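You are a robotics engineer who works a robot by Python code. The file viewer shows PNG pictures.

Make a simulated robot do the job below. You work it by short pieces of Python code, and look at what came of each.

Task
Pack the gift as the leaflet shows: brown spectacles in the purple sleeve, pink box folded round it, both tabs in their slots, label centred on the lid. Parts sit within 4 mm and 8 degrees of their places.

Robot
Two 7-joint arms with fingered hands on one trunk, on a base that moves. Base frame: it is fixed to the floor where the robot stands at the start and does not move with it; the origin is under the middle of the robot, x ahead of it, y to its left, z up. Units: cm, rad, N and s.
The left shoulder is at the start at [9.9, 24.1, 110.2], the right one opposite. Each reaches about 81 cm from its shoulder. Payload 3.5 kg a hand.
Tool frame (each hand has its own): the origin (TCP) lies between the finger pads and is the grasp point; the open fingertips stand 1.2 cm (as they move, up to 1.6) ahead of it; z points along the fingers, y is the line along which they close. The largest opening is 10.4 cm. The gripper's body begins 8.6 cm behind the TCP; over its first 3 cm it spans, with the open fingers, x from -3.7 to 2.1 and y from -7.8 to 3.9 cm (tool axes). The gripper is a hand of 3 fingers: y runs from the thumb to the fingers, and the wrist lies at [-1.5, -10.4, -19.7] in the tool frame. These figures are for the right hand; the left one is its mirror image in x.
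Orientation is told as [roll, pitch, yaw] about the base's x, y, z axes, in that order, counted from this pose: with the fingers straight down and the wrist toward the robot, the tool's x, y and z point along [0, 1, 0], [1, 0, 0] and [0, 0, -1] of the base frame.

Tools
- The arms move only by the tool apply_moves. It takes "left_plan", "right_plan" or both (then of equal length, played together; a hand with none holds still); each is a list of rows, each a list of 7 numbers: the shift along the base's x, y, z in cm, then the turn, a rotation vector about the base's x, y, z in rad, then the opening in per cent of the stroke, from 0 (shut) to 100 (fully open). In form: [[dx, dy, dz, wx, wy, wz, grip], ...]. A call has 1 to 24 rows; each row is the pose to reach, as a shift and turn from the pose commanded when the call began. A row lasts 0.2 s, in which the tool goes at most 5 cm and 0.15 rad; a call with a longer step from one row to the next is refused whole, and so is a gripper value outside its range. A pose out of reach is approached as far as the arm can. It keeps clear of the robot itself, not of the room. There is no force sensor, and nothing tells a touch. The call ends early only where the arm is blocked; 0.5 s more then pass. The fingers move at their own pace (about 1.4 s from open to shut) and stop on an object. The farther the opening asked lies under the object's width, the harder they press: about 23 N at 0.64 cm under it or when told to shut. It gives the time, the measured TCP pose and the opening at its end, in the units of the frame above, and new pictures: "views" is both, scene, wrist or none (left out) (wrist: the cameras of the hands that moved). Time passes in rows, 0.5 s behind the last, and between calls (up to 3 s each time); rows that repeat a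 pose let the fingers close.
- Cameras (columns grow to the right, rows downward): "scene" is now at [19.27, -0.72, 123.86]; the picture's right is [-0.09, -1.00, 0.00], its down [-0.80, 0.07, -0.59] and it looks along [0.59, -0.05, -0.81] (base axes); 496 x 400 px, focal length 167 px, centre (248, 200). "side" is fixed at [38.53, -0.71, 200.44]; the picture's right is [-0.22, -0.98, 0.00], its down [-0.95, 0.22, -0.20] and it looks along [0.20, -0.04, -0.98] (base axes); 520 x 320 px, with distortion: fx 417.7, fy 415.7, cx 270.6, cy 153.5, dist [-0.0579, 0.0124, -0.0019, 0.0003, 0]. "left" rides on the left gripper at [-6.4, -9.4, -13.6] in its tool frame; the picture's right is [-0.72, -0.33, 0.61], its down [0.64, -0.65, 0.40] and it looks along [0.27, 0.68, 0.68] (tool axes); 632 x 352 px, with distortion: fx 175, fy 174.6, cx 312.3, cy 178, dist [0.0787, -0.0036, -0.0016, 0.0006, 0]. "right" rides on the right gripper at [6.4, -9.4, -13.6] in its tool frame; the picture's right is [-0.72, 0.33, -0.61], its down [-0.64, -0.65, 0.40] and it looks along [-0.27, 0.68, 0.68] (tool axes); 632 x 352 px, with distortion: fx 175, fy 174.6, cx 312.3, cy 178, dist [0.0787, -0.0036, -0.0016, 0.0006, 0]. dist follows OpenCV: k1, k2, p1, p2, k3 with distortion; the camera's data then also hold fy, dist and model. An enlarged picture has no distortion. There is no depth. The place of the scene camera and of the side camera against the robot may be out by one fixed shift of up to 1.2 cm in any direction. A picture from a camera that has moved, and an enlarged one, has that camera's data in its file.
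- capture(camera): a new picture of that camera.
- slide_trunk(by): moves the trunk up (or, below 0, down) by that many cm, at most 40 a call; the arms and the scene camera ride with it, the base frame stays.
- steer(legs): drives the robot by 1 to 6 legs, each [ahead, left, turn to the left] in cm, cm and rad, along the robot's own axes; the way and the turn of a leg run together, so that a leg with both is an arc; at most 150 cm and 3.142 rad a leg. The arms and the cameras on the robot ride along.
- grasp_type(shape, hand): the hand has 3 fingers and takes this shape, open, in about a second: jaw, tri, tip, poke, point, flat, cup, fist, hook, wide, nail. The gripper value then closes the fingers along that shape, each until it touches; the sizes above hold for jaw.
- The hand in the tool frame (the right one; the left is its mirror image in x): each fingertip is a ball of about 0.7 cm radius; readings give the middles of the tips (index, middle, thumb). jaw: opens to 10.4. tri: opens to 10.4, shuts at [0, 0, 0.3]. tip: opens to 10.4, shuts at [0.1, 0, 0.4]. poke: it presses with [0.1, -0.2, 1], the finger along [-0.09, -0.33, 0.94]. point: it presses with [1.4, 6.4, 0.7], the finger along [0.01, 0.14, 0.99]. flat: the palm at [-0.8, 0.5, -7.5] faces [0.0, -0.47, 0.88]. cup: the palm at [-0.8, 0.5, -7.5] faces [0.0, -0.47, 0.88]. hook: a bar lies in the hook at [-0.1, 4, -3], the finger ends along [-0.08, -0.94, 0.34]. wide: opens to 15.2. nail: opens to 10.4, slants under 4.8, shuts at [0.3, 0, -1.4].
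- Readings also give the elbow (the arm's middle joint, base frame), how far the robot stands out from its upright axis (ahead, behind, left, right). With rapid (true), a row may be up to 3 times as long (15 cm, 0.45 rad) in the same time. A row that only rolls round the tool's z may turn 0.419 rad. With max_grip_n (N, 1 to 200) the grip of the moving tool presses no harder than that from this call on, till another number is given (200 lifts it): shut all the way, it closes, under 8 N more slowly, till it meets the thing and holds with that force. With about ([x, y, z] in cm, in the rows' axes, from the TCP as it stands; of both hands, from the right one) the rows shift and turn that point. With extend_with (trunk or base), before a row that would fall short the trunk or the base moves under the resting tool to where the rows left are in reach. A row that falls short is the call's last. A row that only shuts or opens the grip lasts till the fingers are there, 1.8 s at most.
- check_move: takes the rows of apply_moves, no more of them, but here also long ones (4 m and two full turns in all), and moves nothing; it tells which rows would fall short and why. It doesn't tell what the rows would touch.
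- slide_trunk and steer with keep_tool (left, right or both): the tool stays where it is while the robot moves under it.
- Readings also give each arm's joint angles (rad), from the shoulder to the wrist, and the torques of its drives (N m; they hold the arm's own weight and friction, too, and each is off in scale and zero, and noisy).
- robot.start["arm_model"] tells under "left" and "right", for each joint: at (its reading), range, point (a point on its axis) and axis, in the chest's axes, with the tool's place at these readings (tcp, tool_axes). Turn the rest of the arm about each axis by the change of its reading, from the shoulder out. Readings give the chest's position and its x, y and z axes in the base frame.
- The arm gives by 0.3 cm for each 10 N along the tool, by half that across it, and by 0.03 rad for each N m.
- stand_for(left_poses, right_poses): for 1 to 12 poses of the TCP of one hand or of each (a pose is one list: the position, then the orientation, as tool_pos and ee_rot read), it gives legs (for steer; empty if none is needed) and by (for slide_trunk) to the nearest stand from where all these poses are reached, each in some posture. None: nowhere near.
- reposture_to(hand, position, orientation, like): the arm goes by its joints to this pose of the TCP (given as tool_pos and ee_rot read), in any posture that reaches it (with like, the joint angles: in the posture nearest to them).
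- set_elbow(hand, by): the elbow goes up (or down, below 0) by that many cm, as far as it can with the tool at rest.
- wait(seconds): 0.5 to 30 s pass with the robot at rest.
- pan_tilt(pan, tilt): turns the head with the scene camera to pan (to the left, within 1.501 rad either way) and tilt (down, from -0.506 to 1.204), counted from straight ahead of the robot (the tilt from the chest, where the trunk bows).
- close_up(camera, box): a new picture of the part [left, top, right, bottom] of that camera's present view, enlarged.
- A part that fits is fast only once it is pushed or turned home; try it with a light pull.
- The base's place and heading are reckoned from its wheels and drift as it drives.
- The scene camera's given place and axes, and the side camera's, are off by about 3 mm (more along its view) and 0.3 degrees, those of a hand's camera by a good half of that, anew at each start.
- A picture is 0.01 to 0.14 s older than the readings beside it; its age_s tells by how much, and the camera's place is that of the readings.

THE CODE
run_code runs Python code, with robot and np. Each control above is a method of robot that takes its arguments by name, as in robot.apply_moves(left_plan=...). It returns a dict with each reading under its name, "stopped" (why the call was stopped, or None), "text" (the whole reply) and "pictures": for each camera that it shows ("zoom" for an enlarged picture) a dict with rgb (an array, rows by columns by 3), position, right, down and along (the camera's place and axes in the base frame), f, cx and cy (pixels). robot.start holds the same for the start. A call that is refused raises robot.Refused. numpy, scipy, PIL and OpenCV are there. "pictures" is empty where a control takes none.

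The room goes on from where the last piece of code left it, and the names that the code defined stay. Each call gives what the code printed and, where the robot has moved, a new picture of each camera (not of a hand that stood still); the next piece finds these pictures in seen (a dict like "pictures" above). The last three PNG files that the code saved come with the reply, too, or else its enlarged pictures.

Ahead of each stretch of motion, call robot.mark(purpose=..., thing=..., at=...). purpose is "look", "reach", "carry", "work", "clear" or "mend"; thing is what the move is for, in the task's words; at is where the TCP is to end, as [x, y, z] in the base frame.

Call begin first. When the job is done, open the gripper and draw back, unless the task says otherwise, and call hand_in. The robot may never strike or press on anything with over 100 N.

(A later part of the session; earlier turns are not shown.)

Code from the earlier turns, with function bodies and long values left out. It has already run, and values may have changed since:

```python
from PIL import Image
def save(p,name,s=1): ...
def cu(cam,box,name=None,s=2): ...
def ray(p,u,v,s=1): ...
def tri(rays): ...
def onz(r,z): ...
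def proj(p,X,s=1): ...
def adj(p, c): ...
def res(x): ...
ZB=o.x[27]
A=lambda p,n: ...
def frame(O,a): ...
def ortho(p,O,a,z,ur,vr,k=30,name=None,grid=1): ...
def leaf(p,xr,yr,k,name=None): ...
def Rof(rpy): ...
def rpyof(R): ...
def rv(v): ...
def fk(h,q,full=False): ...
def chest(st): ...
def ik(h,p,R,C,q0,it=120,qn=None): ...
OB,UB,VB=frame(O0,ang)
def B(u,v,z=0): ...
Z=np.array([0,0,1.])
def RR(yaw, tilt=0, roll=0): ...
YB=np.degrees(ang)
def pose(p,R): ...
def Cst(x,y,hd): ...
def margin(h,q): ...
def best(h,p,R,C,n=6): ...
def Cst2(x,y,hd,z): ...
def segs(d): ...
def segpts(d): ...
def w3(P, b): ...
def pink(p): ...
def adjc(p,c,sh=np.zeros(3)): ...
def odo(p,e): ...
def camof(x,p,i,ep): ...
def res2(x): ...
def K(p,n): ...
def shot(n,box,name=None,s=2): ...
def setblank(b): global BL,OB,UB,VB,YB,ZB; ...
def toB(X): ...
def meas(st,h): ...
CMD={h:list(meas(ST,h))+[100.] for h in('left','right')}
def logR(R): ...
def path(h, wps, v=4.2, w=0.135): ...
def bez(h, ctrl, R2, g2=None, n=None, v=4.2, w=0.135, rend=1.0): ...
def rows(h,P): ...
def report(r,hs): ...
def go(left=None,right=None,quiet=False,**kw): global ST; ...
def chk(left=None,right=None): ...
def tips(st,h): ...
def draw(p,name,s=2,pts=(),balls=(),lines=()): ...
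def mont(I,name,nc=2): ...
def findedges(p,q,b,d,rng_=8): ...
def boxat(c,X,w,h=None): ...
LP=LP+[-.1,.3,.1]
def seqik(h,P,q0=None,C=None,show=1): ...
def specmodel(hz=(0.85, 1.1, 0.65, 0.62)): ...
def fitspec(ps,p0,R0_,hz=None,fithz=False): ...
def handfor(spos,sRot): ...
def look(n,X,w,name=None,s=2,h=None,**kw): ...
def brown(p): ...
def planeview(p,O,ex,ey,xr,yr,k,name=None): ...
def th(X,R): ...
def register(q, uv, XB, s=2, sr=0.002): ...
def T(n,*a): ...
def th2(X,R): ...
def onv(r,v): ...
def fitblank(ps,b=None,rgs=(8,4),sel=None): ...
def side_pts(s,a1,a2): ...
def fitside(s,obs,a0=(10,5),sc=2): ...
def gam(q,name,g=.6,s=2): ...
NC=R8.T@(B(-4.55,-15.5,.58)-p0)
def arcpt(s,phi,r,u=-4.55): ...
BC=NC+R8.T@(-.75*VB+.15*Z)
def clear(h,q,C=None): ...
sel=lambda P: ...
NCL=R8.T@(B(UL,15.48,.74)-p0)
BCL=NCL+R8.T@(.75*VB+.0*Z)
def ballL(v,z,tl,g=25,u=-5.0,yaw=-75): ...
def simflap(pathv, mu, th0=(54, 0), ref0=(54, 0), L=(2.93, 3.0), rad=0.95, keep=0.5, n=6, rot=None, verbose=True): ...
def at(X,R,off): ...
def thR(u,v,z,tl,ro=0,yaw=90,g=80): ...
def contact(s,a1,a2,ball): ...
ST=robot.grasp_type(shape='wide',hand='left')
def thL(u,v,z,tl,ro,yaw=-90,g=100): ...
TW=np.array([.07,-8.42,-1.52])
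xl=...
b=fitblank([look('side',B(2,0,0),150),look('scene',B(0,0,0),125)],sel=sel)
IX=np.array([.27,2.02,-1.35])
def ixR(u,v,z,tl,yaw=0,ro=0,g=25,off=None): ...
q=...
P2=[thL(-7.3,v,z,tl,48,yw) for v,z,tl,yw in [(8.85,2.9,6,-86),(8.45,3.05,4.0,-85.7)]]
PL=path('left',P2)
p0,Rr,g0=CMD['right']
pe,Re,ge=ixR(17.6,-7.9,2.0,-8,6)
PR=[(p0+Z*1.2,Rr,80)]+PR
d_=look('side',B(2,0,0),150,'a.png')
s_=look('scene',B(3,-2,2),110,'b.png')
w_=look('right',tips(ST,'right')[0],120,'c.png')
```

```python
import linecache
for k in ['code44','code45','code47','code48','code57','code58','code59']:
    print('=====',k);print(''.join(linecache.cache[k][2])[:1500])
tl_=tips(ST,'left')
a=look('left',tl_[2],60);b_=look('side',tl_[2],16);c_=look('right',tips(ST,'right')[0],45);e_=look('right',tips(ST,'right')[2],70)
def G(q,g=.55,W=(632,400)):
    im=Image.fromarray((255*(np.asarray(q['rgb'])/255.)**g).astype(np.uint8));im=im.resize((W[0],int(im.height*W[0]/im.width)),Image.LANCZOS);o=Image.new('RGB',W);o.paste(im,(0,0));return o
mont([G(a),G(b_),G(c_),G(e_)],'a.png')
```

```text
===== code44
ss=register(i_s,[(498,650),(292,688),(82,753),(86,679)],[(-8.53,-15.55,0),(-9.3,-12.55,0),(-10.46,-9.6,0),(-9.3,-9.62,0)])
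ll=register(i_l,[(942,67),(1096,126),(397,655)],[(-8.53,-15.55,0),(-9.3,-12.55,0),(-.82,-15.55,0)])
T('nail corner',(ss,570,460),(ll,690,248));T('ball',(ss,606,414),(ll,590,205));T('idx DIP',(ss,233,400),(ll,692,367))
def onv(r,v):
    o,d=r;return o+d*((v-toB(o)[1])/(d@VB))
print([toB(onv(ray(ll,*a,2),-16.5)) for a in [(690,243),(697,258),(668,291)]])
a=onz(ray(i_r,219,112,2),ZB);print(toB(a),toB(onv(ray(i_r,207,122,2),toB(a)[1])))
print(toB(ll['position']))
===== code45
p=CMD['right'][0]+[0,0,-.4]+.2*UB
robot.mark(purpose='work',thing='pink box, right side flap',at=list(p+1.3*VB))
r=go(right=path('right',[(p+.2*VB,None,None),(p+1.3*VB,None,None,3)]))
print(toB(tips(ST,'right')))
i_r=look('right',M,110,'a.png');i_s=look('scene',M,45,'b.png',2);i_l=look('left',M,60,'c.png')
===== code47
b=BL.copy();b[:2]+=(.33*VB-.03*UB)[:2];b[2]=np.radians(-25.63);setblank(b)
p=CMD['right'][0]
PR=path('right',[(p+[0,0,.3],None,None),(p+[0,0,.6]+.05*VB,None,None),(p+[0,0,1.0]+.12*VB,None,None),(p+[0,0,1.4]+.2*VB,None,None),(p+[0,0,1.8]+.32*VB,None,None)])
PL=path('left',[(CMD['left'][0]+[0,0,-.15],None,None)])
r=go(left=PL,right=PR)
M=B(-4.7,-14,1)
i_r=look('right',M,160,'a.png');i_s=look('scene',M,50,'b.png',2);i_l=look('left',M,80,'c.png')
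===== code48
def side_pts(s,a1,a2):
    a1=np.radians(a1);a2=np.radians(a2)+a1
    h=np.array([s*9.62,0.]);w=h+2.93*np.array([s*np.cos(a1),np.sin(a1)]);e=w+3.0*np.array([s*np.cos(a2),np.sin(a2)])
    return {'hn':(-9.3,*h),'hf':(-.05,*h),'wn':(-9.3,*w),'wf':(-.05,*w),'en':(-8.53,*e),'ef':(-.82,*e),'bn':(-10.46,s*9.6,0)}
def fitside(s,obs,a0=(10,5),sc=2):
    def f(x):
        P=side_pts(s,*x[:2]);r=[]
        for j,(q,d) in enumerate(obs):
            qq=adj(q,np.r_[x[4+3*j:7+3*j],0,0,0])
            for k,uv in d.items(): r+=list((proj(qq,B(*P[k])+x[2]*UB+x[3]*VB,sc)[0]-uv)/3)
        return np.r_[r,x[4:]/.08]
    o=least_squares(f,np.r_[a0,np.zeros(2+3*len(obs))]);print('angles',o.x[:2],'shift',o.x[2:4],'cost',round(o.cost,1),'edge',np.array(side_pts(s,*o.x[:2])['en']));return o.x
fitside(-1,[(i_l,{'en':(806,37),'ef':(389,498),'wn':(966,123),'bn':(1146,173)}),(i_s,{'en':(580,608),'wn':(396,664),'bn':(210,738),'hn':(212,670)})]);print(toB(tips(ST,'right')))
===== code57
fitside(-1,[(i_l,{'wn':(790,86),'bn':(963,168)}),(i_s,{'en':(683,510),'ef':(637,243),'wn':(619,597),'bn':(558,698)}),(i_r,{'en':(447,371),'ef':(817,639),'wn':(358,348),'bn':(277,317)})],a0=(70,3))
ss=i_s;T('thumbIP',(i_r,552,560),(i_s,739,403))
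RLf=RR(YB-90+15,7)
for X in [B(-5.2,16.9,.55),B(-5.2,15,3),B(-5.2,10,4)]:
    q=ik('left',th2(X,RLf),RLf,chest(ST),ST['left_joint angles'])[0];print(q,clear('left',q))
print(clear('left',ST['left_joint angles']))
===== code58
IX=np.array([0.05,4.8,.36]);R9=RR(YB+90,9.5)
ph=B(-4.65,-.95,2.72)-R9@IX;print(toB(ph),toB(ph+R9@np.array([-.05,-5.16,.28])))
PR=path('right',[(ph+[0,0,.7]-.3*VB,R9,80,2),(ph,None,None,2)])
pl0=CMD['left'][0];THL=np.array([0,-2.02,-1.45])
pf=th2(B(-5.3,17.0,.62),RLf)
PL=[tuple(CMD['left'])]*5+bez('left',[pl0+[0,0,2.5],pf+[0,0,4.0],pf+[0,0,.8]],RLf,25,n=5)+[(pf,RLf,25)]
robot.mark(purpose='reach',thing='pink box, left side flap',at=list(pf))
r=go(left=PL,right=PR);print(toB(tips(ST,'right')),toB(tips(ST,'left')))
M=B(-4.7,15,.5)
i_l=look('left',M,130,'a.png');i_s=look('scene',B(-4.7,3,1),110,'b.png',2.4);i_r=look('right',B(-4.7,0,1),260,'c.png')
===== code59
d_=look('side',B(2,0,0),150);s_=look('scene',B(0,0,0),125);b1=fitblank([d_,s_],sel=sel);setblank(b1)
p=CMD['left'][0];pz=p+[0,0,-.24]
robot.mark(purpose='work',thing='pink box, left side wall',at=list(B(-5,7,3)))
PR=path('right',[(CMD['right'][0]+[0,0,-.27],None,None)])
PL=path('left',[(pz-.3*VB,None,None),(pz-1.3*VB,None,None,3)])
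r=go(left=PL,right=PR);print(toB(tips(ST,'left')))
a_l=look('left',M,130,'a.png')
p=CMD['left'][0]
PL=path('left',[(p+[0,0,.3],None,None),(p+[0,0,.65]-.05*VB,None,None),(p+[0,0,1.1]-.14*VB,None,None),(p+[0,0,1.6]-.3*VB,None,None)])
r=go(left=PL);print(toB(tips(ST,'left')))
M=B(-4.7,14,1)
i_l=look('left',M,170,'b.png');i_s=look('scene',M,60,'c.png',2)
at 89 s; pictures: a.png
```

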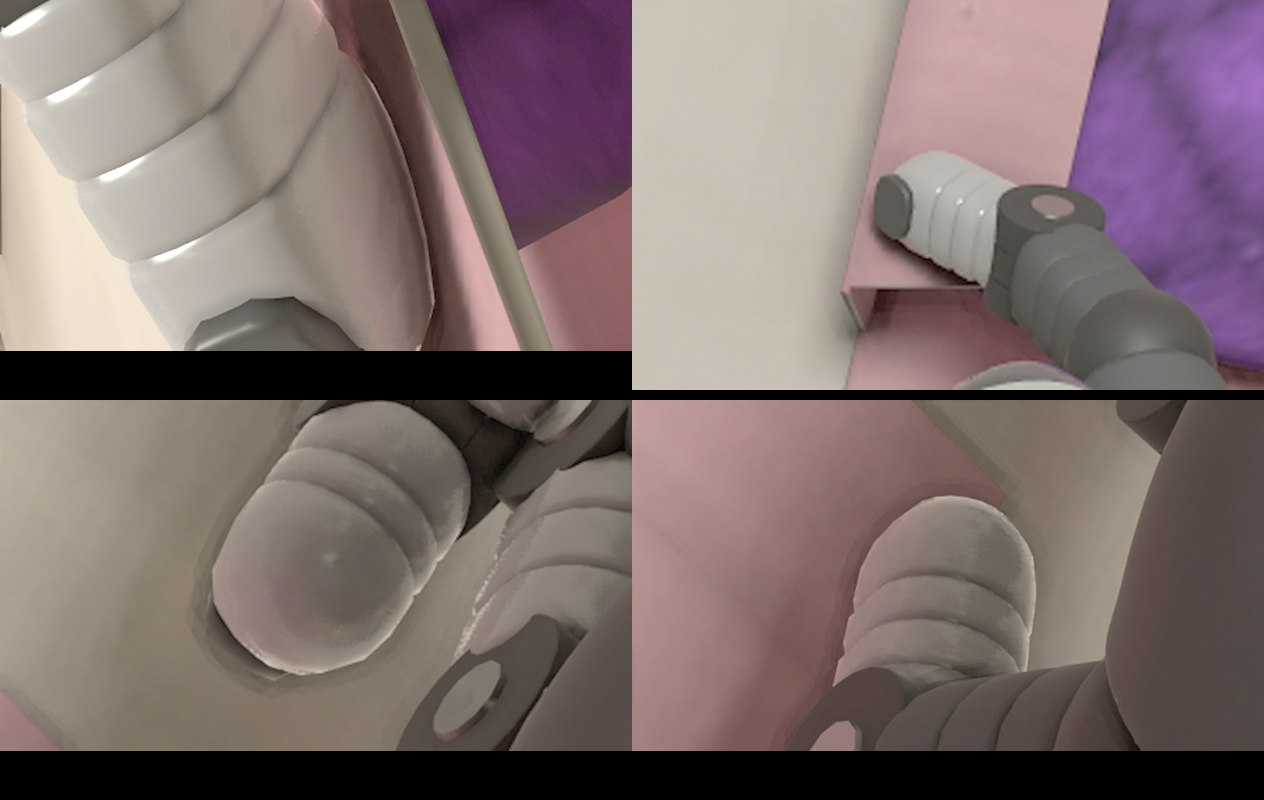

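```python
p,R=meas(ST,'right')
def onx(q,uv,x,h='right'):
    p,R=meas(ST,h);o,d=ray(q,*uv,2);o=R.T@(o-p);d=R.T@d;return (o+(x-o[0])/d[0]*d).round(2)
print('ball',onx(w_,(630,352),.15),'DIP',onx(w_,(660,182),.95),'nail',onx(w_,(555,385),.6),onx(w_,(598,425),-.2))
for uv in [(0,50),(135,178),(165,181),(340,352),(345,385),(450,495),(560,607)]:
    print(uv,toB(onz(ray(w_,*uv,2),ZB)).round(2),toB(onz(ray(w_,*uv,2),ZB-.2)).round(2))
OUT=[B(13,-9.6,0),B(16,-9.6,0),B(16,-6.4,0),B(16.27,-6.2,0),B(16.27,-3.8,0),B(16,-3.6,0),B(16,0,0)]
draw(w_,'c.png',2,balls=tips(ST,'right'),lines=[OUT])
fitblank([d_,s_],sel=sel)
xl=fitside(1,[(s_,{'ef':(250,467),'wf':(174,442)}),(d_,{'ef':(347,337),'wf':(277,304),'wn':(228,519)})],(90,90))
xr=fitside(-1,[(s_,{'ef':(619,472),'wf':(700,461),'wn':(691,682),'hn':(681,720),'bn':(679,753)}),(d_,{'ef':(677,402),'wf':(753,399),'wn':(712,619)})],(80,100))
```

```text
ball [ 0.15  1.9  -1.28] DIP [ 0.95  3.17 -2.02] nail [ 0.6   1.2  -1.02] [-0.2   1.55 -0.56]
(0, 50) [16.03 -1.95  0.  ] [16.14 -1.94 -0.2 ]
(135, 178) [16.07 -3.65  0.  ] [16.18 -3.66 -0.2 ]
(165, 181) [16.28 -3.87  0.  ] [16.39 -3.88 -0.2 ]
(340, 352) [16.3  -6.25  0.  ] [16.42 -6.29 -0.2 ]
(345, 385) [16.08 -6.49  0.  ] [16.19 -6.54 -0.2 ]
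(450, 495) [16.03 -8.03  0.  ] [16.14 -8.09 -0.2 ]
(560, 607) [16.01 -9.67  0.  ] [16.12 -9.76 -0.2 ]
blank [36, 49] 2.5 shift [-0.01  0.    0.  ] yaw -24.465903999797465
angles [107.63  78.39] shift [-0.01  0.92] cost 0.3 edge [-8.53  5.75  2.48]
angles [83.06 97.2 ] shift [-0.01 -0.08] cost 1.5 edge [-8.53 -6.97  2.9 ]
at 89 s; pictures: c.png
```

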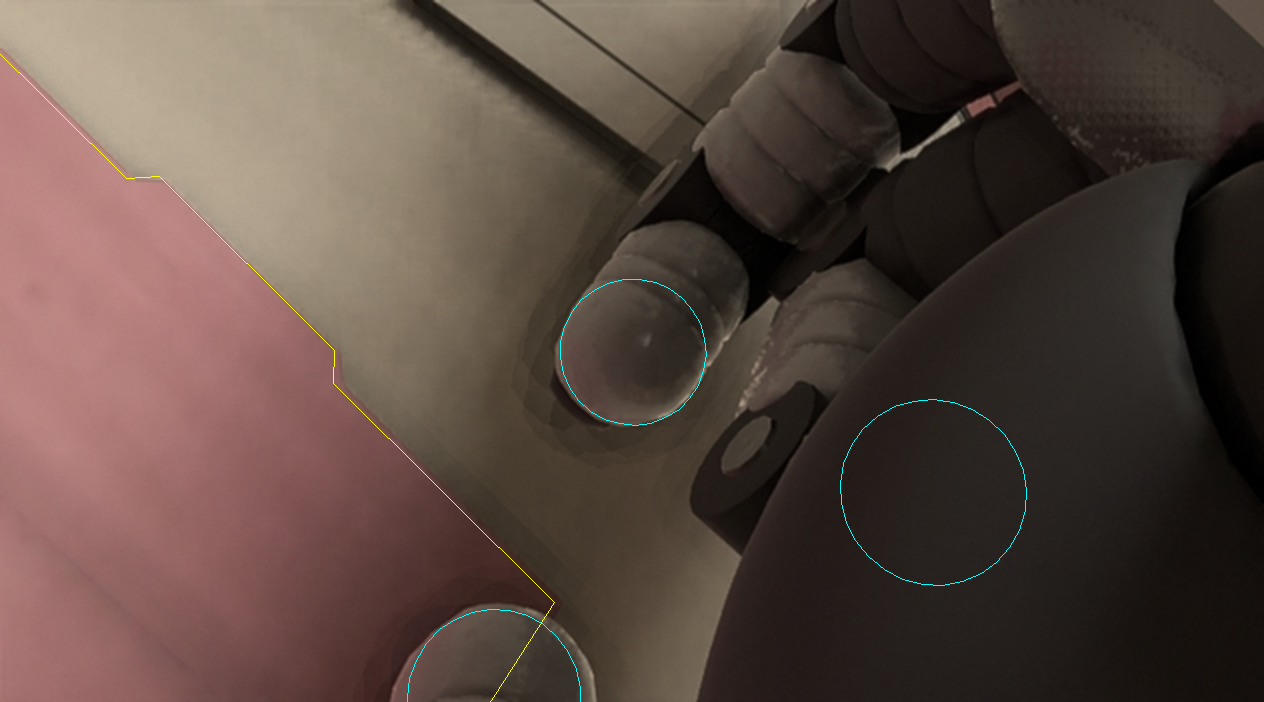

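```python
IX=np.array([.14,1.9,-1.3]);NT=np.array([.12,1.56,-.58])
A=[ixR(17.2,-8.0,1.0,-14,4),ixR(17.0,-8.0,.33,-16,3),ixR(16.6,-8.0,.27,-16,3),ixR(16.27,-8.0,.3,-16,3)]
n0=toB(A[-1][0]+A[-1][1]@NT);print(n0)
HZ=-.25
def lidarc(phi,r,tl,yaw=3,v=-8.0,off=NT,ro=0,g=25):
    a=np.radians(phi);return ixR(r*np.cos(a),v,HZ+r*np.sin(a),tl,yaw,ro,g,off)
Bp=[lidarc(ph,n0[0]-d,-16) for ph,d in [(1,.03),(3,.07),(6,.12),(10,.18),(15,.25),(20,.31),(26,.37)]]
chk(right=A+Bp)
robot.mark(purpose='reach',thing='far edge of the pink box blank (lid)',at=[float(a) for a in A[-1][0]])
r=go(right=path('right',A));print('tipsR',[toB(x).round(2) for x in tips(ST,'right')])
w_=look('right',tips(ST,'right')[0],70,'c.png')
d_=look('side',B(2,0,0),150);s_=look('scene',B(0,0,0),125);b=fitblank([d_,s_],sel=sel)
```

```text
[15.75 -8.05 -0.3 ]
11 rows; every row is in reach
right fingertips at the last pose, as now bent (base frame): [[78.2, -21.4, 92.3], [76.6, -22.0, 96.3], [74.7, -20.1, 93.6]]
t 90.2 stopped None
right tcp [ 78.04 -21.67  85.07] inB [14.3  -8.2  -0.19] err [ 0.21 -0.03  0.24] roterr [-0.12 -0.46 -0.01] w 2.73 
  tips [[0.2, 2.02, -1.44], [-0.89, -0.46, -4.66], [0.26, -2.14, -1.57]] 
  q [1.415, 0.126, -1.482, 0.993, 0.981, -1.248, 1.025] tau [12.55, -1.34, 3.36, 1.04, 0.26, -0.23, -0.08] elbow [48.56, -34.29, 110.65]
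tipsR [array([16.62, -7.88,  0.66]), array([15.15, -9.05,  4.42]), array([12.65, -8.03,  1.9 ])]
blank [34, 51] 2.4 shift [-0.03 -0.01  0.  ] yaw -24.528714487560816
at 90 s; pictures: scene, right, side, c.png
```

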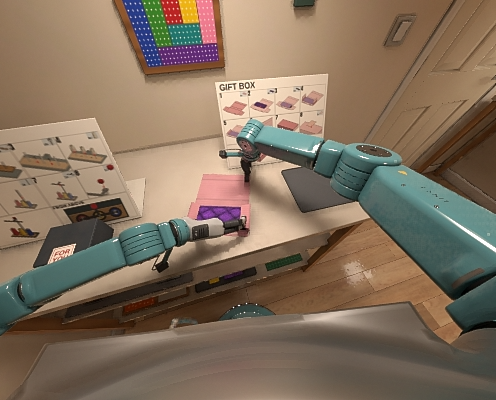

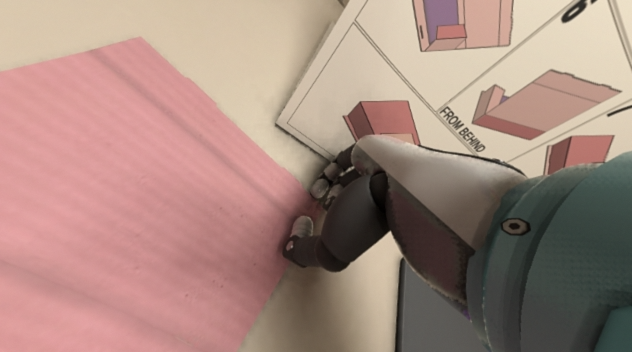

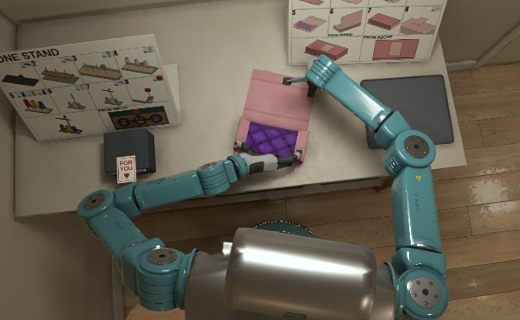

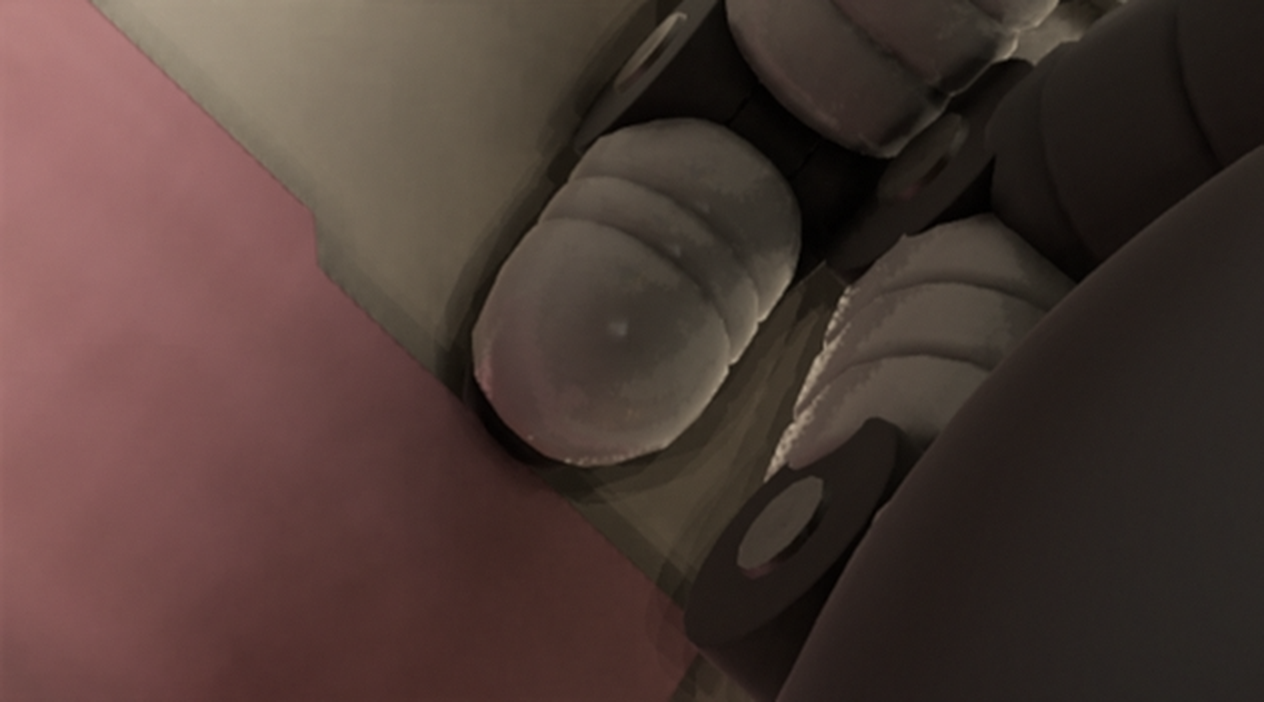

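```python
p,R=meas(ST,'right');q=look('right',p+R@NT,30);gam(q,'a.png',.45)
print(toB(p+R@NT))
```

```text
[15.95 -7.99 -0.05]
at 90 s; pictures: a.png
```

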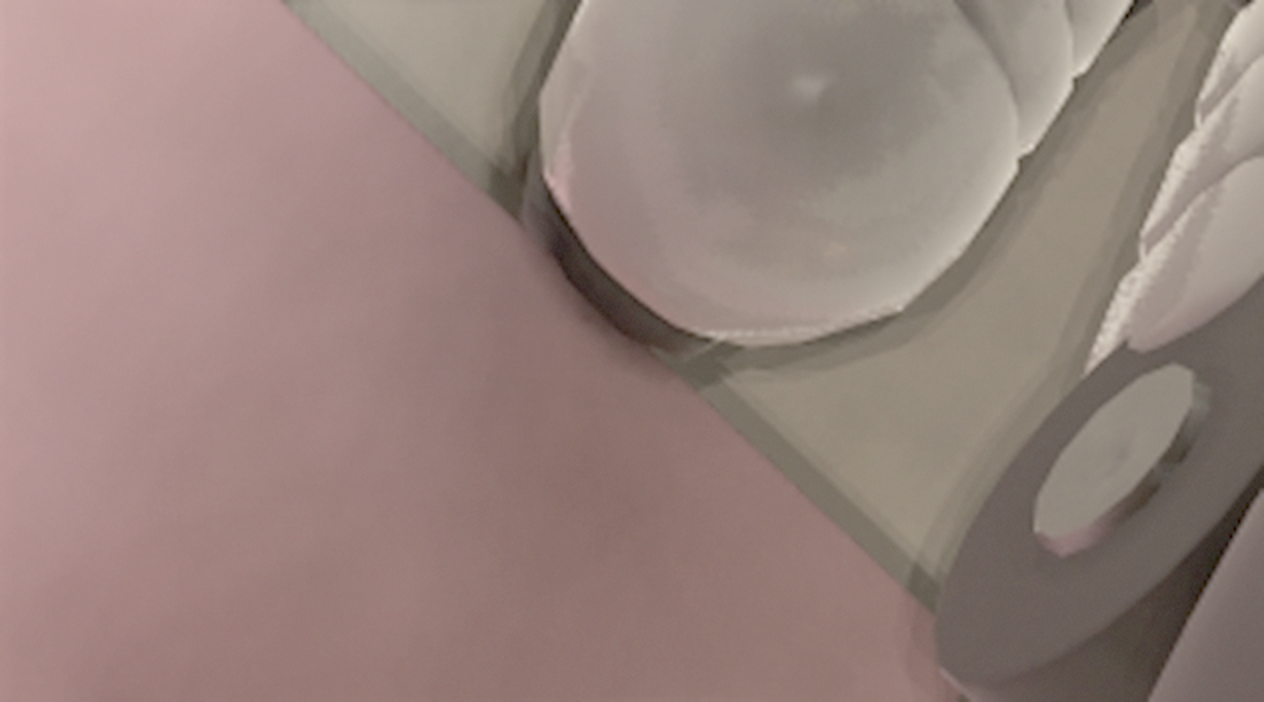

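```python
robot.mark(purpose='work',thing='back wall and lid of the pink box (fold up)',at=[float(a) for a in Bp[-1][0]])
r=go(right=path('right',Bp));print('tipsR',[toB(x).round(2) for x in tips(ST,'right')]);print('tipsL',[toB(x).round(2) for x in tips(ST,'left')])
d_=look('side',B(2,0,0),150,'a.png');s_=look('scene',B(3,-2,2),110,'b.png')
p,R=meas(ST,'right');q=look('right',p+R@NT,110);gam(q,'c.png',.6)
```

```text
t 92.1 stopped None
right tcp [ 76.03 -20.74  91.61] inB [12.09 -8.19  6.35] err [-0.07  0.05 -0.01] roterr [-0.09 -0.23 -0.05] w 2.66 
  tips [[0.2, 2.0, -1.46], [-0.89, -0.46, -4.66], [0.26, -2.14, -1.57]] 
  q [1.515, 0.201, -1.45, 1.218, 1.035, -1.41, 1.115] tau [14.63, -1.61, 5.39, 0.71, -0.18, 0.2, -0.01] elbow [48.21, -36.65, 113.93]
tipsR [array([14.4 , -7.87,  7.21]), array([12.95, -9.03, 10.96]), array([10.44, -8.01,  8.44])]
tipsL [array([-7.48, -8.21,  3.5 ]), array([-6.29, -8.19,  4.64]), array([-7.68,  8.59,  3.36])]
at 92 s; pictures: scene, right, side, a.png, b.png, c.png
```

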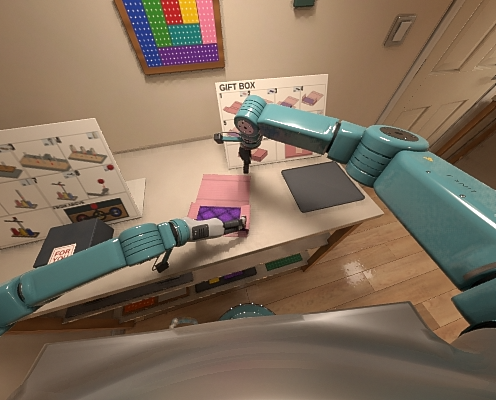

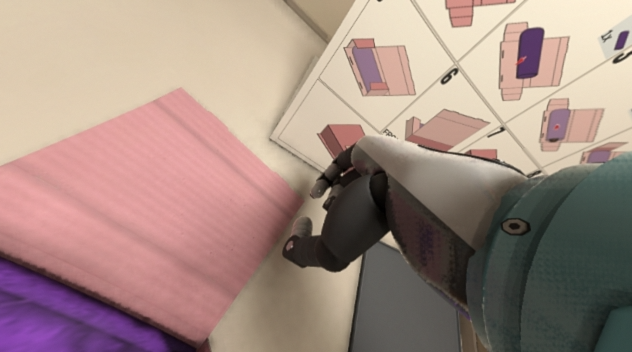

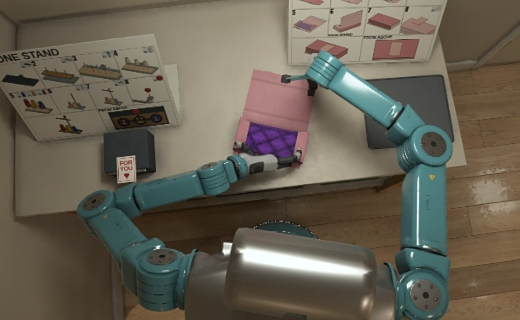

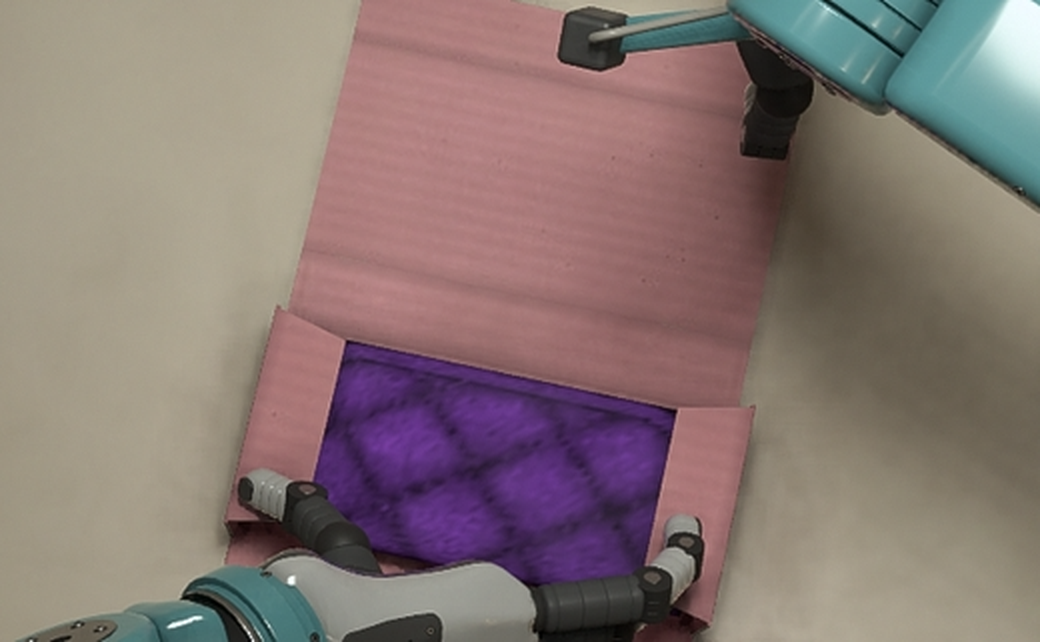

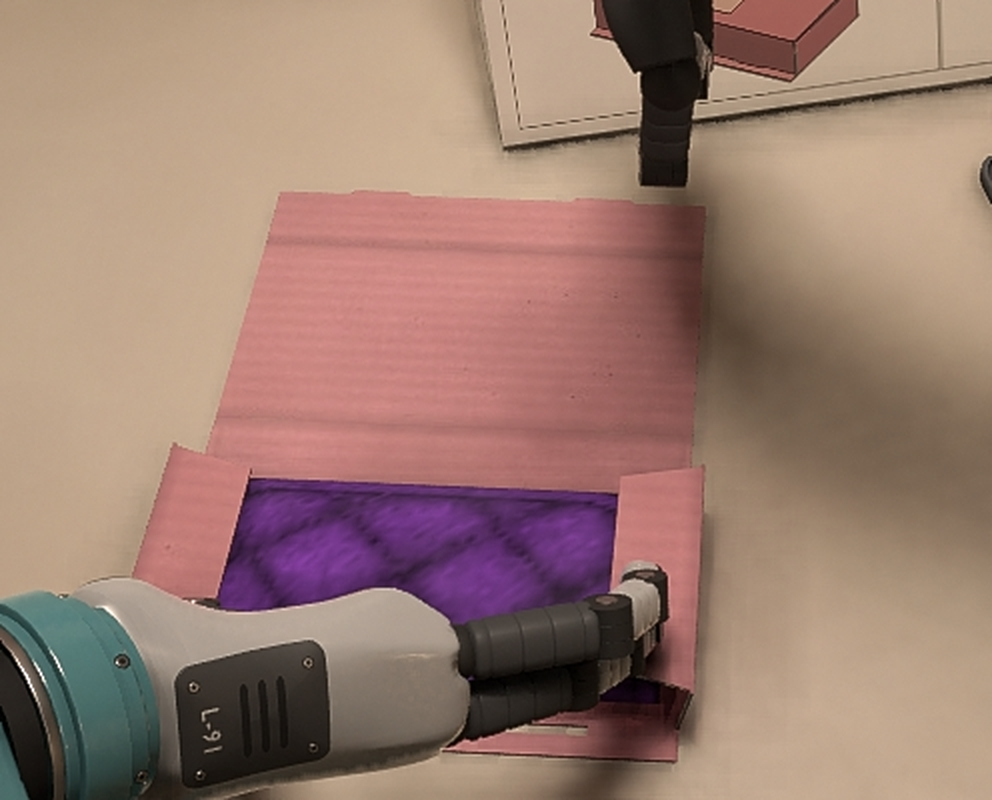

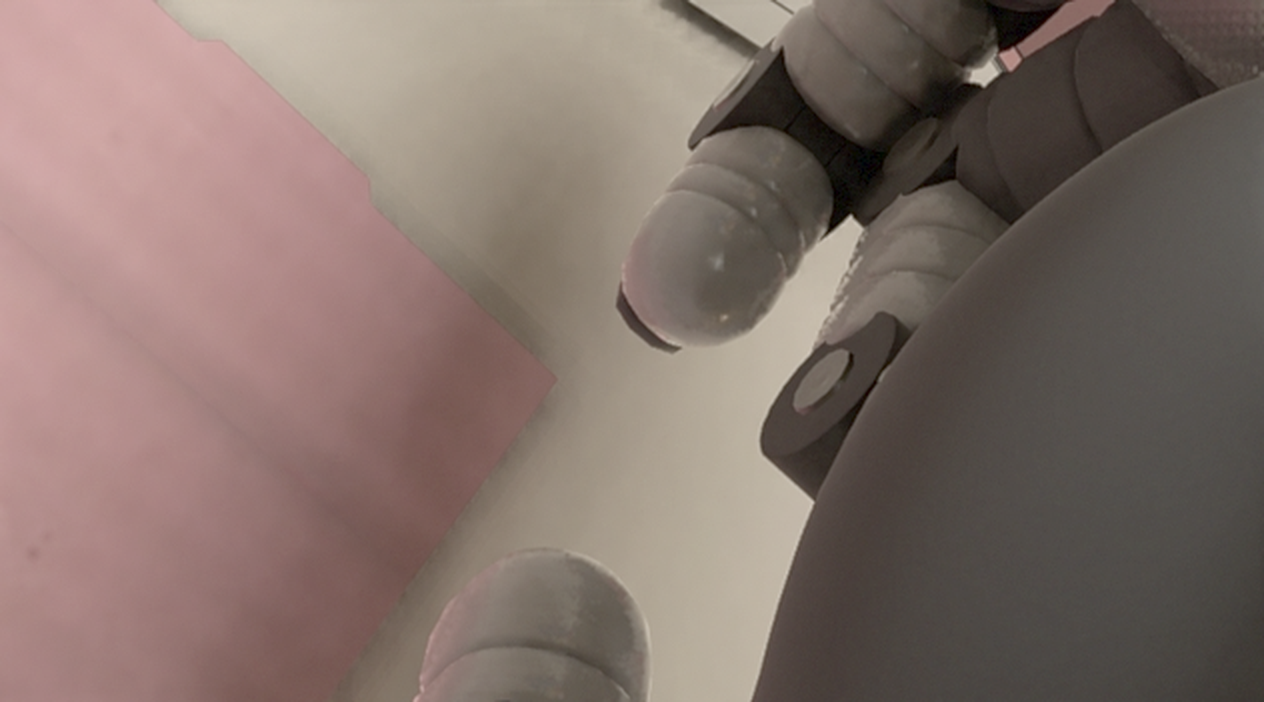

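```python
b=fitblank([look('side',B(2,0,0),150),look('scene',B(0,0,0),125)],sel=sel)
sc=look('scene',B(14,-5,0),50,'a.png');sd=look('side',B(14,0,0),90,'b.png')
w3_=look('right',B(10,-3,0),330,'c.png')
print(seen.keys())
```

```text
blank [33, 56] 2.9 shift [-0.21 -0.01  0.  ] yaw -25.012788463207897
dict_keys(['scene', 'right', 'left', 'side'])
at 92 s; pictures: a.png, b.png, c.png
```

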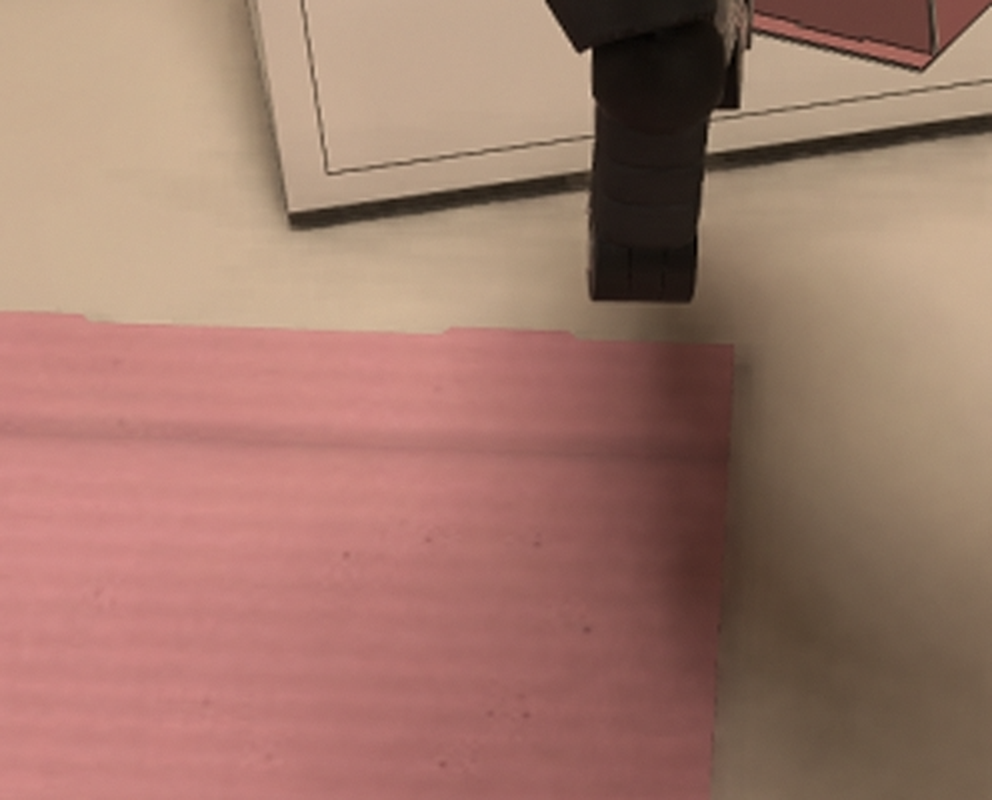

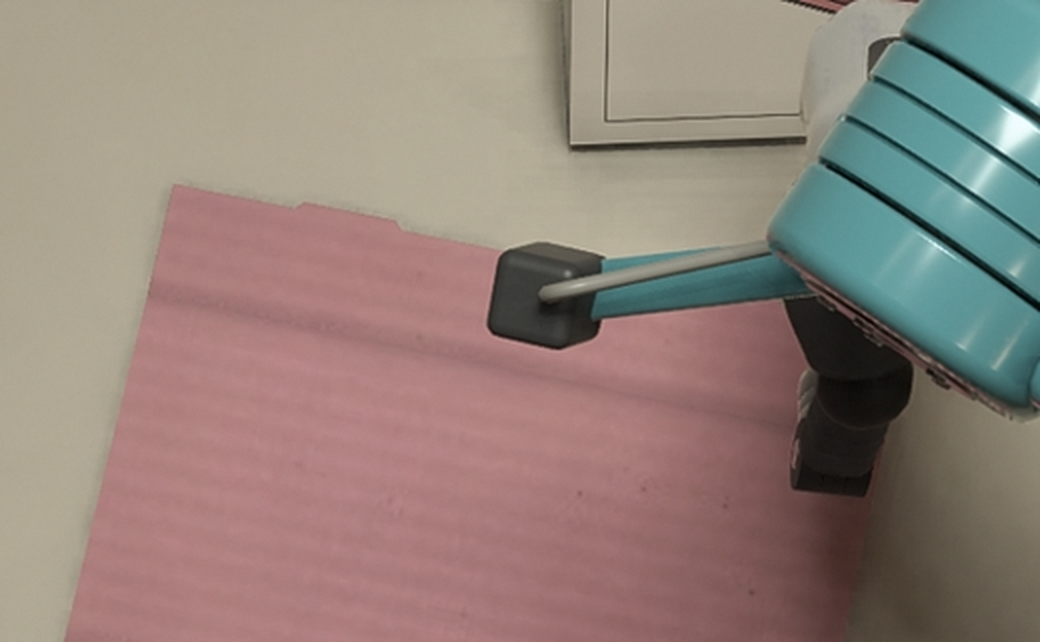

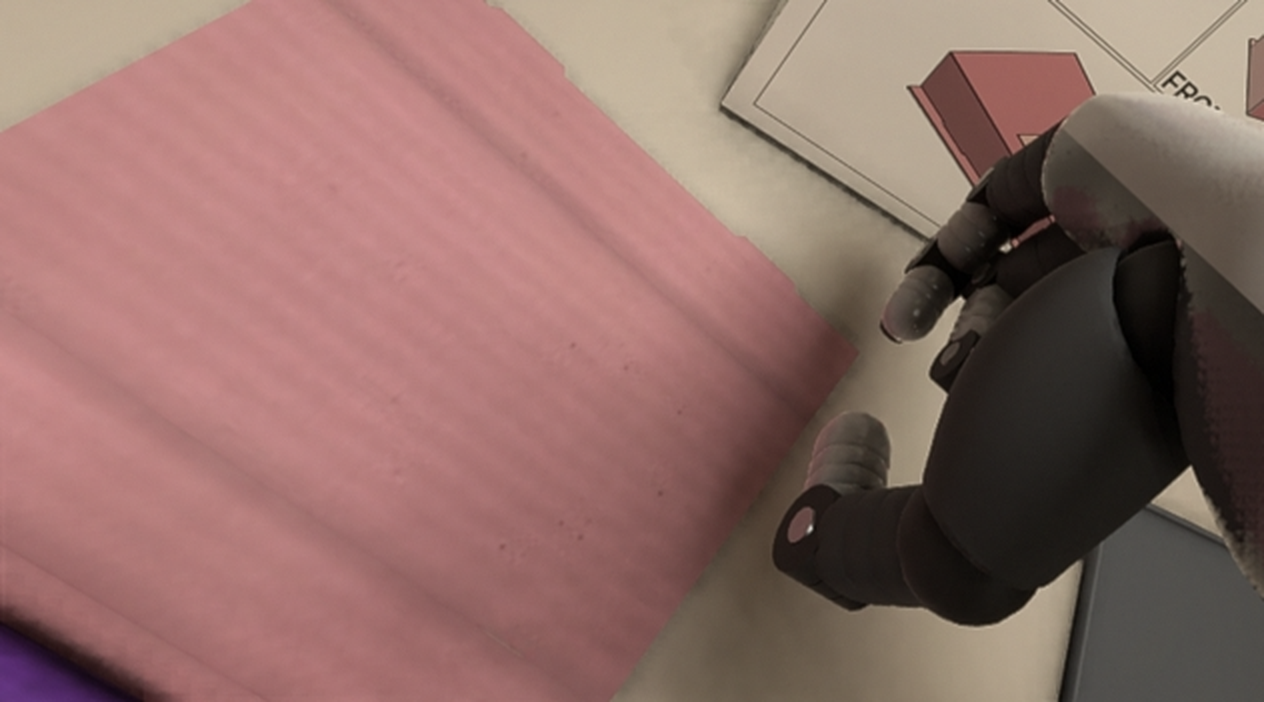

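```python
tl_=tips(ST,'left');tr_=tips(ST,'right')
a=look('left',tl_[2]+[0,0,0],110,h=110*352/632);a2=shot('left',[325,315,385,352])
b_=look('side',tl_[2],14);c_=look('right',tr_[0],36);e_=look('left',tl_[1],50);f_=look('side',tl_[1],18);g_=look('scene',tl_[1],18)
mont([G(a2),G(b_),G(c_),G(e_),G(f_),G(g_)],'a.png')
l=K(robot.capture(camera='left')['pictures']['left'],'left');print(proj(l,tr_))
```

```text
[[279.42 246.  ]
 [258.62 242.43]
 [270.65 237.48]]
at 92 s; pictures: a.png
```

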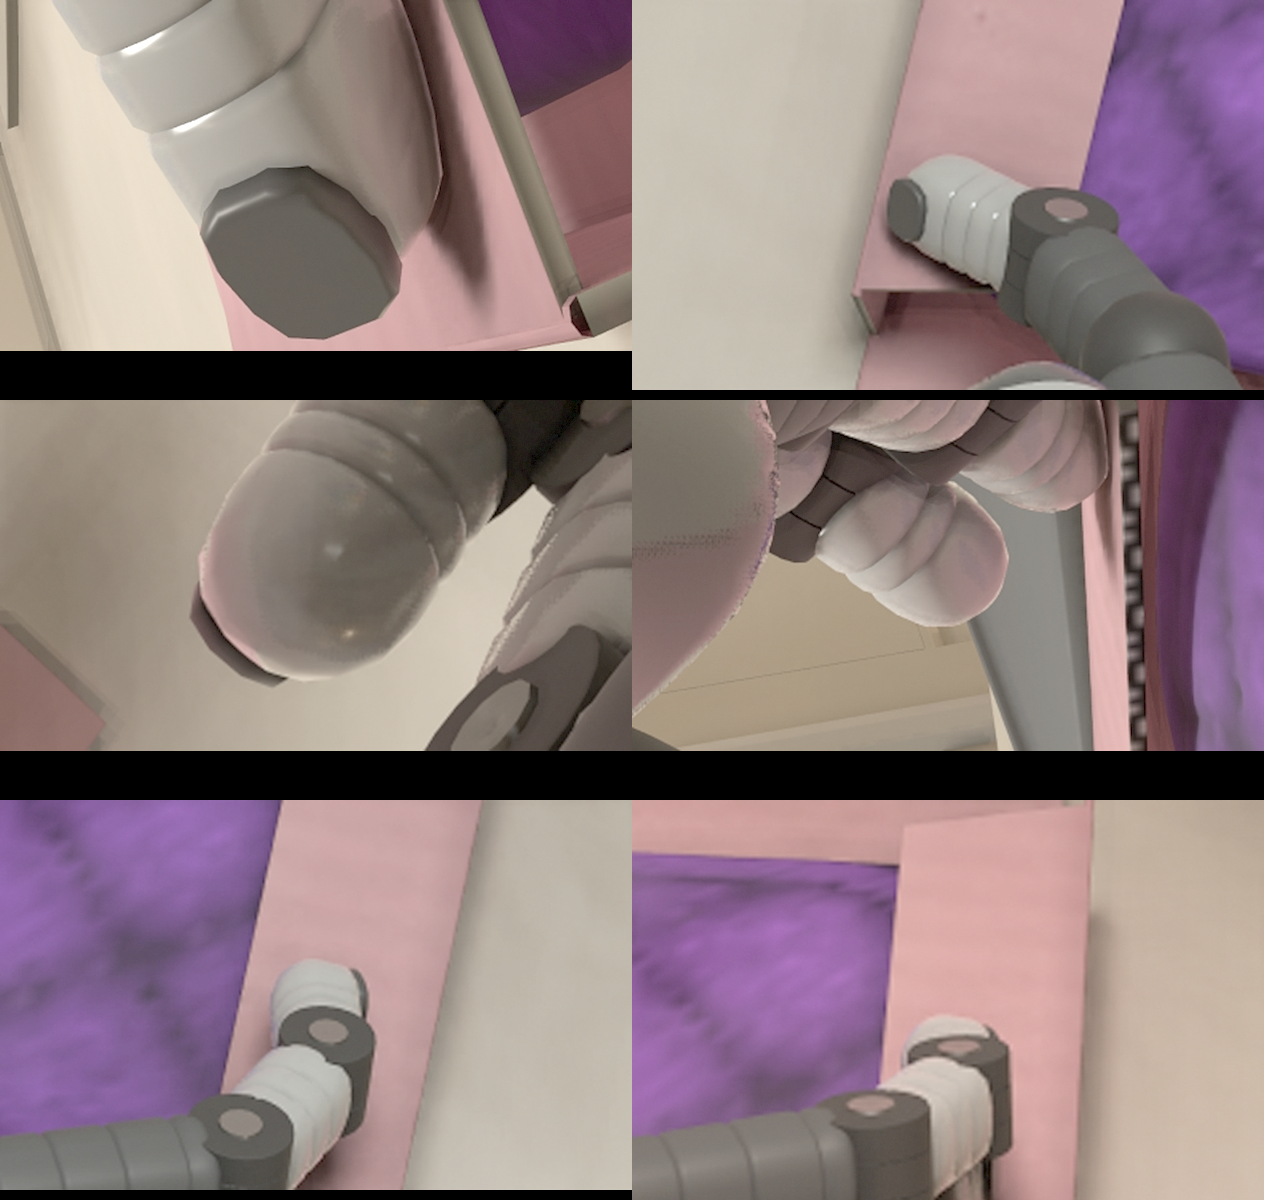

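```python
def onx1(q,uv,x,h,s=1):
    p,R=meas(ST,h);o,d=ray(q,*uv,s);o=R.T@(o-p);d=R.T@d;return (o+(x-o[0])/d[0]*d)
print(a2['rgb'].shape,c_['rgb'].shape)
s1=632/a2['rgb'].shape[1]
n1=onx1(a2,(232,205),.05,'left',s1);n2=onx1(a2,(360,325),.05,'left',s1);print('nail rear,tip',n1.round(2),n2.round(2),np.linalg.norm(n2-n1),np.degrees(np.arctan2(-(n2-n1)[1],(n2-n1)[2])))
print('ball',ST['left_fingertips'][2])
q=shot('left',[290,255,400,352]);gam(q,'a.png',.6)
s2=632/c_['rgb'].shape[1]
for x in (.1,.15,.2): print('index nail',onx1(c_,(226,258),x,'right',s2).round(2),'ball',onx1(c_,(320,165),x,'right',s2).round(2))
print(ST['right_fingertips'])
```

```text
(351, 632, 3) (351, 632, 3)
nail rear,tip [ 0.05 -8.75 -2.72] [ 0.05 -9.38 -1.93] 1.0099057814628376 38.1612658932037
ball [-0.01, -8.55, -1.71]
index nail [ 0.1   1.82 -0.55] ball [ 0.1   2.29 -1.24]
index nail [ 0.15  1.73 -0.66] ball [ 0.15  2.19 -1.34]
index nail [ 0.2   1.63 -0.76] ball [ 0.2   2.1  -1.44]
[[0.2, 2.0, -1.46], [-0.89, -0.46, -4.66], [0.26, -2.14, -1.57]]
at 92 s; pictures: a.png
```

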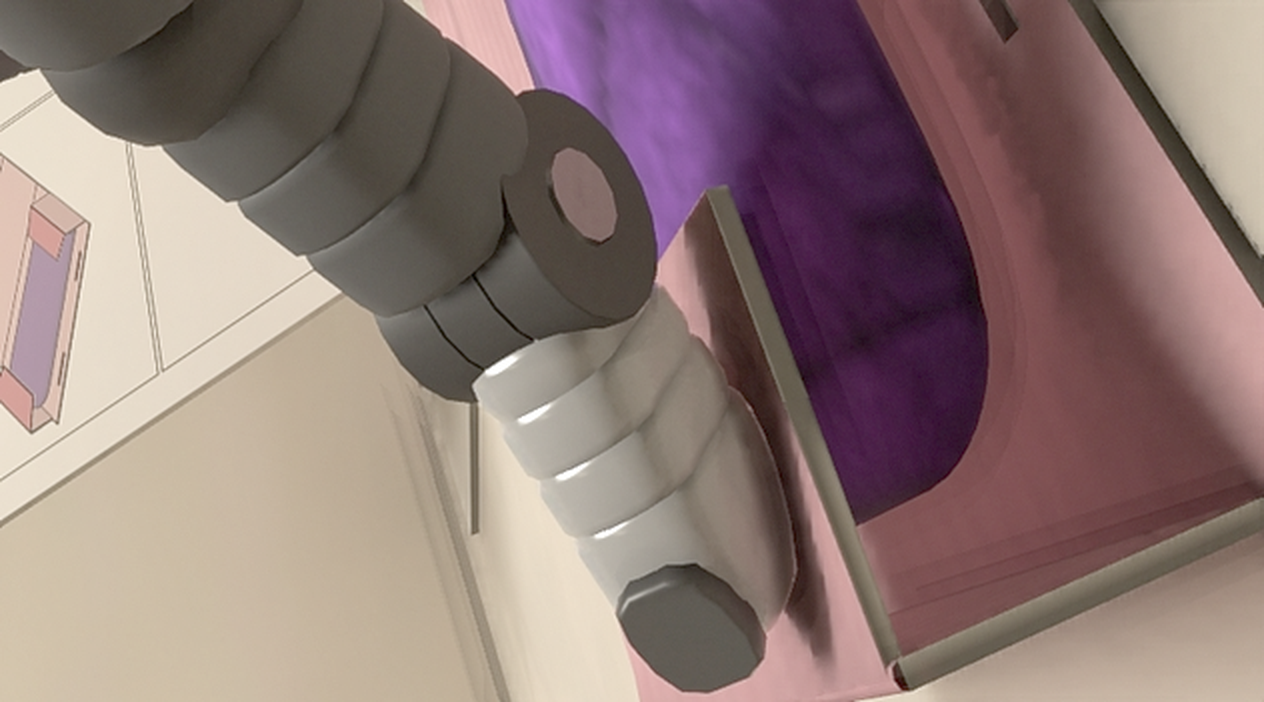

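```python
for x in (-.7,-.8,-.9): 
    c=onx1(q,(585,195),x,'left',2);print('IP',c.round(2))
r1=onx1(q,(492,370),.05,'left',2);r2=onx1(q,(600,536),.05,'left',2);print('back ridge',r1.round(2),r2.round(2),np.degrees(np.arctan2(-(r2-r1)[1],(r2-r1)[2])))
r1=onx1(q,(640,592),.05,'left',2);r2=onx1(q,(740,680),.05,'left',2);print('nail',r1.round(2),r2.round(2),np.degrees(np.arctan2(-(r2-r1)[1],(r2-r1)[2])))
```

```text
IP [-0.7  -6.47 -2.64]
IP [-0.8  -6.52 -2.83]
IP [-0.9  -6.57 -3.02]
back ridge [ 0.05 -7.34 -3.57] [ 0.05 -8.4  -2.95] 60.0193112188428
nail [ 0.05 -8.75 -2.71] [ 0.05 -9.38 -1.85] 36.03091442581644
at 92 s; pictures: none, as the robot has not moved
```

```python
pl0,Rl0,_=CMD['left']
PLp=[thL(-7.3,8.45,2.87,2.3,48,-86.9)]
print([toB(PLp[0][0]+PLp[0][1]@t).round(2) for t in np.array([[-.6,8.27,-1.41],TW])],[toB(pl0+Rl0@t).round(2) for t in np.array([[-.6,8.27,-1.41],TW])])
setblank(b)
IX=np.array([.17,2.0,-1.4]);NT=np.array([.17,1.53,-.72])
A=[ixR(17.2,-8.0,3.2,-10,3),ixR(17.2,-8.0,1.0,-6,2),ixR(17.0,-8.0,.3,-5.5,2),ixR(16.6,-8.0,.27,-5.5,2),ixR(16.3,-8.0,.3,-5.5,2)]
n0=toB(A[-1][0]+A[-1][1]@NT);print(n0)
robot.mark(purpose='mend',thing='far edge of the pink box blank (lid)',at=[float(a) for a in A[-1][0]])
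r=go(right=path('right',A),left=path('left',[(*PLp[0],3)]));print('tipsR',[toB(x).round(2) for x in tips(ST,'right')]);print('tipsL',[toB(x).round(2) for x in tips(ST,'left')])
p,R=meas(ST,'right');q=look('right',p+R@NT,30);gam(q,'a.png',.45)
d_=look('side',B(2,0,0),150,'b.png');s_=look('scene',B(0,0,0),125);b=fitblank([d_,s_],sel=sel)
```

```text
[array([-7.26, -8.25,  2.75]), array([-7.3 ,  8.45,  2.87])] [array([-7.28, -8.25,  3.26]), array([-7.3 ,  8.45,  3.05])]
[15.77 -8.02 -0.33]
t 93.8 stopped None
left tcp [62.61 -5.79 87.68] inB [-6.11 -0.19  2.42] err [-0.36 -0.03  0.39] roterr [-0.52 -0.02  0.18] w 15.16 
  tips [[-0.6, 8.34, -1.57], [1.06, 8.29, -1.27], [0.1, -8.53, -1.69]] 
  q [0.642, 0.834, -1.129, 2.307, 0.347, -0.733, -0.515] tau [2.41, 4.0, 3.5, 0.91, 0.44, -0.32, 0.03] elbow [51.76, 37.55, 100.67]
right tcp [ 77.7  -21.79  84.41] inB [14.33 -8.31 -0.85] err [ 0.11 -0.12  0.05] roterr [-0.37 -0.59  0.1 ] w 2.76 
  tips [[0.26, 2.08, -1.4], [-0.89, -0.46, -4.66], [0.26, -2.14, -1.57]] 
  q [1.381, 0.211, -1.539, 1.237, 0.74, -1.232, 1.279] tau [11.58, -1.47, 3.85, 1.4, 0.38, -0.11, -0.08] elbow [47.39, -36.46, 109.63]
tipsR [array([16.51, -7.96,  0.37]), array([14.3 , -9.19,  3.83]), array([12.32, -8.12,  0.89])]
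tipsL [array([-7.38, -8.55,  3.31]), array([-6.05, -8.42,  4.35]), array([-7.61,  8.33,  3.32])]
blank [30, 43] 2.8 shift [ 0. -0.  0.] yaw -25.061368596681536
at 94 s; pictures: scene, right, side, a.png, b.png
```

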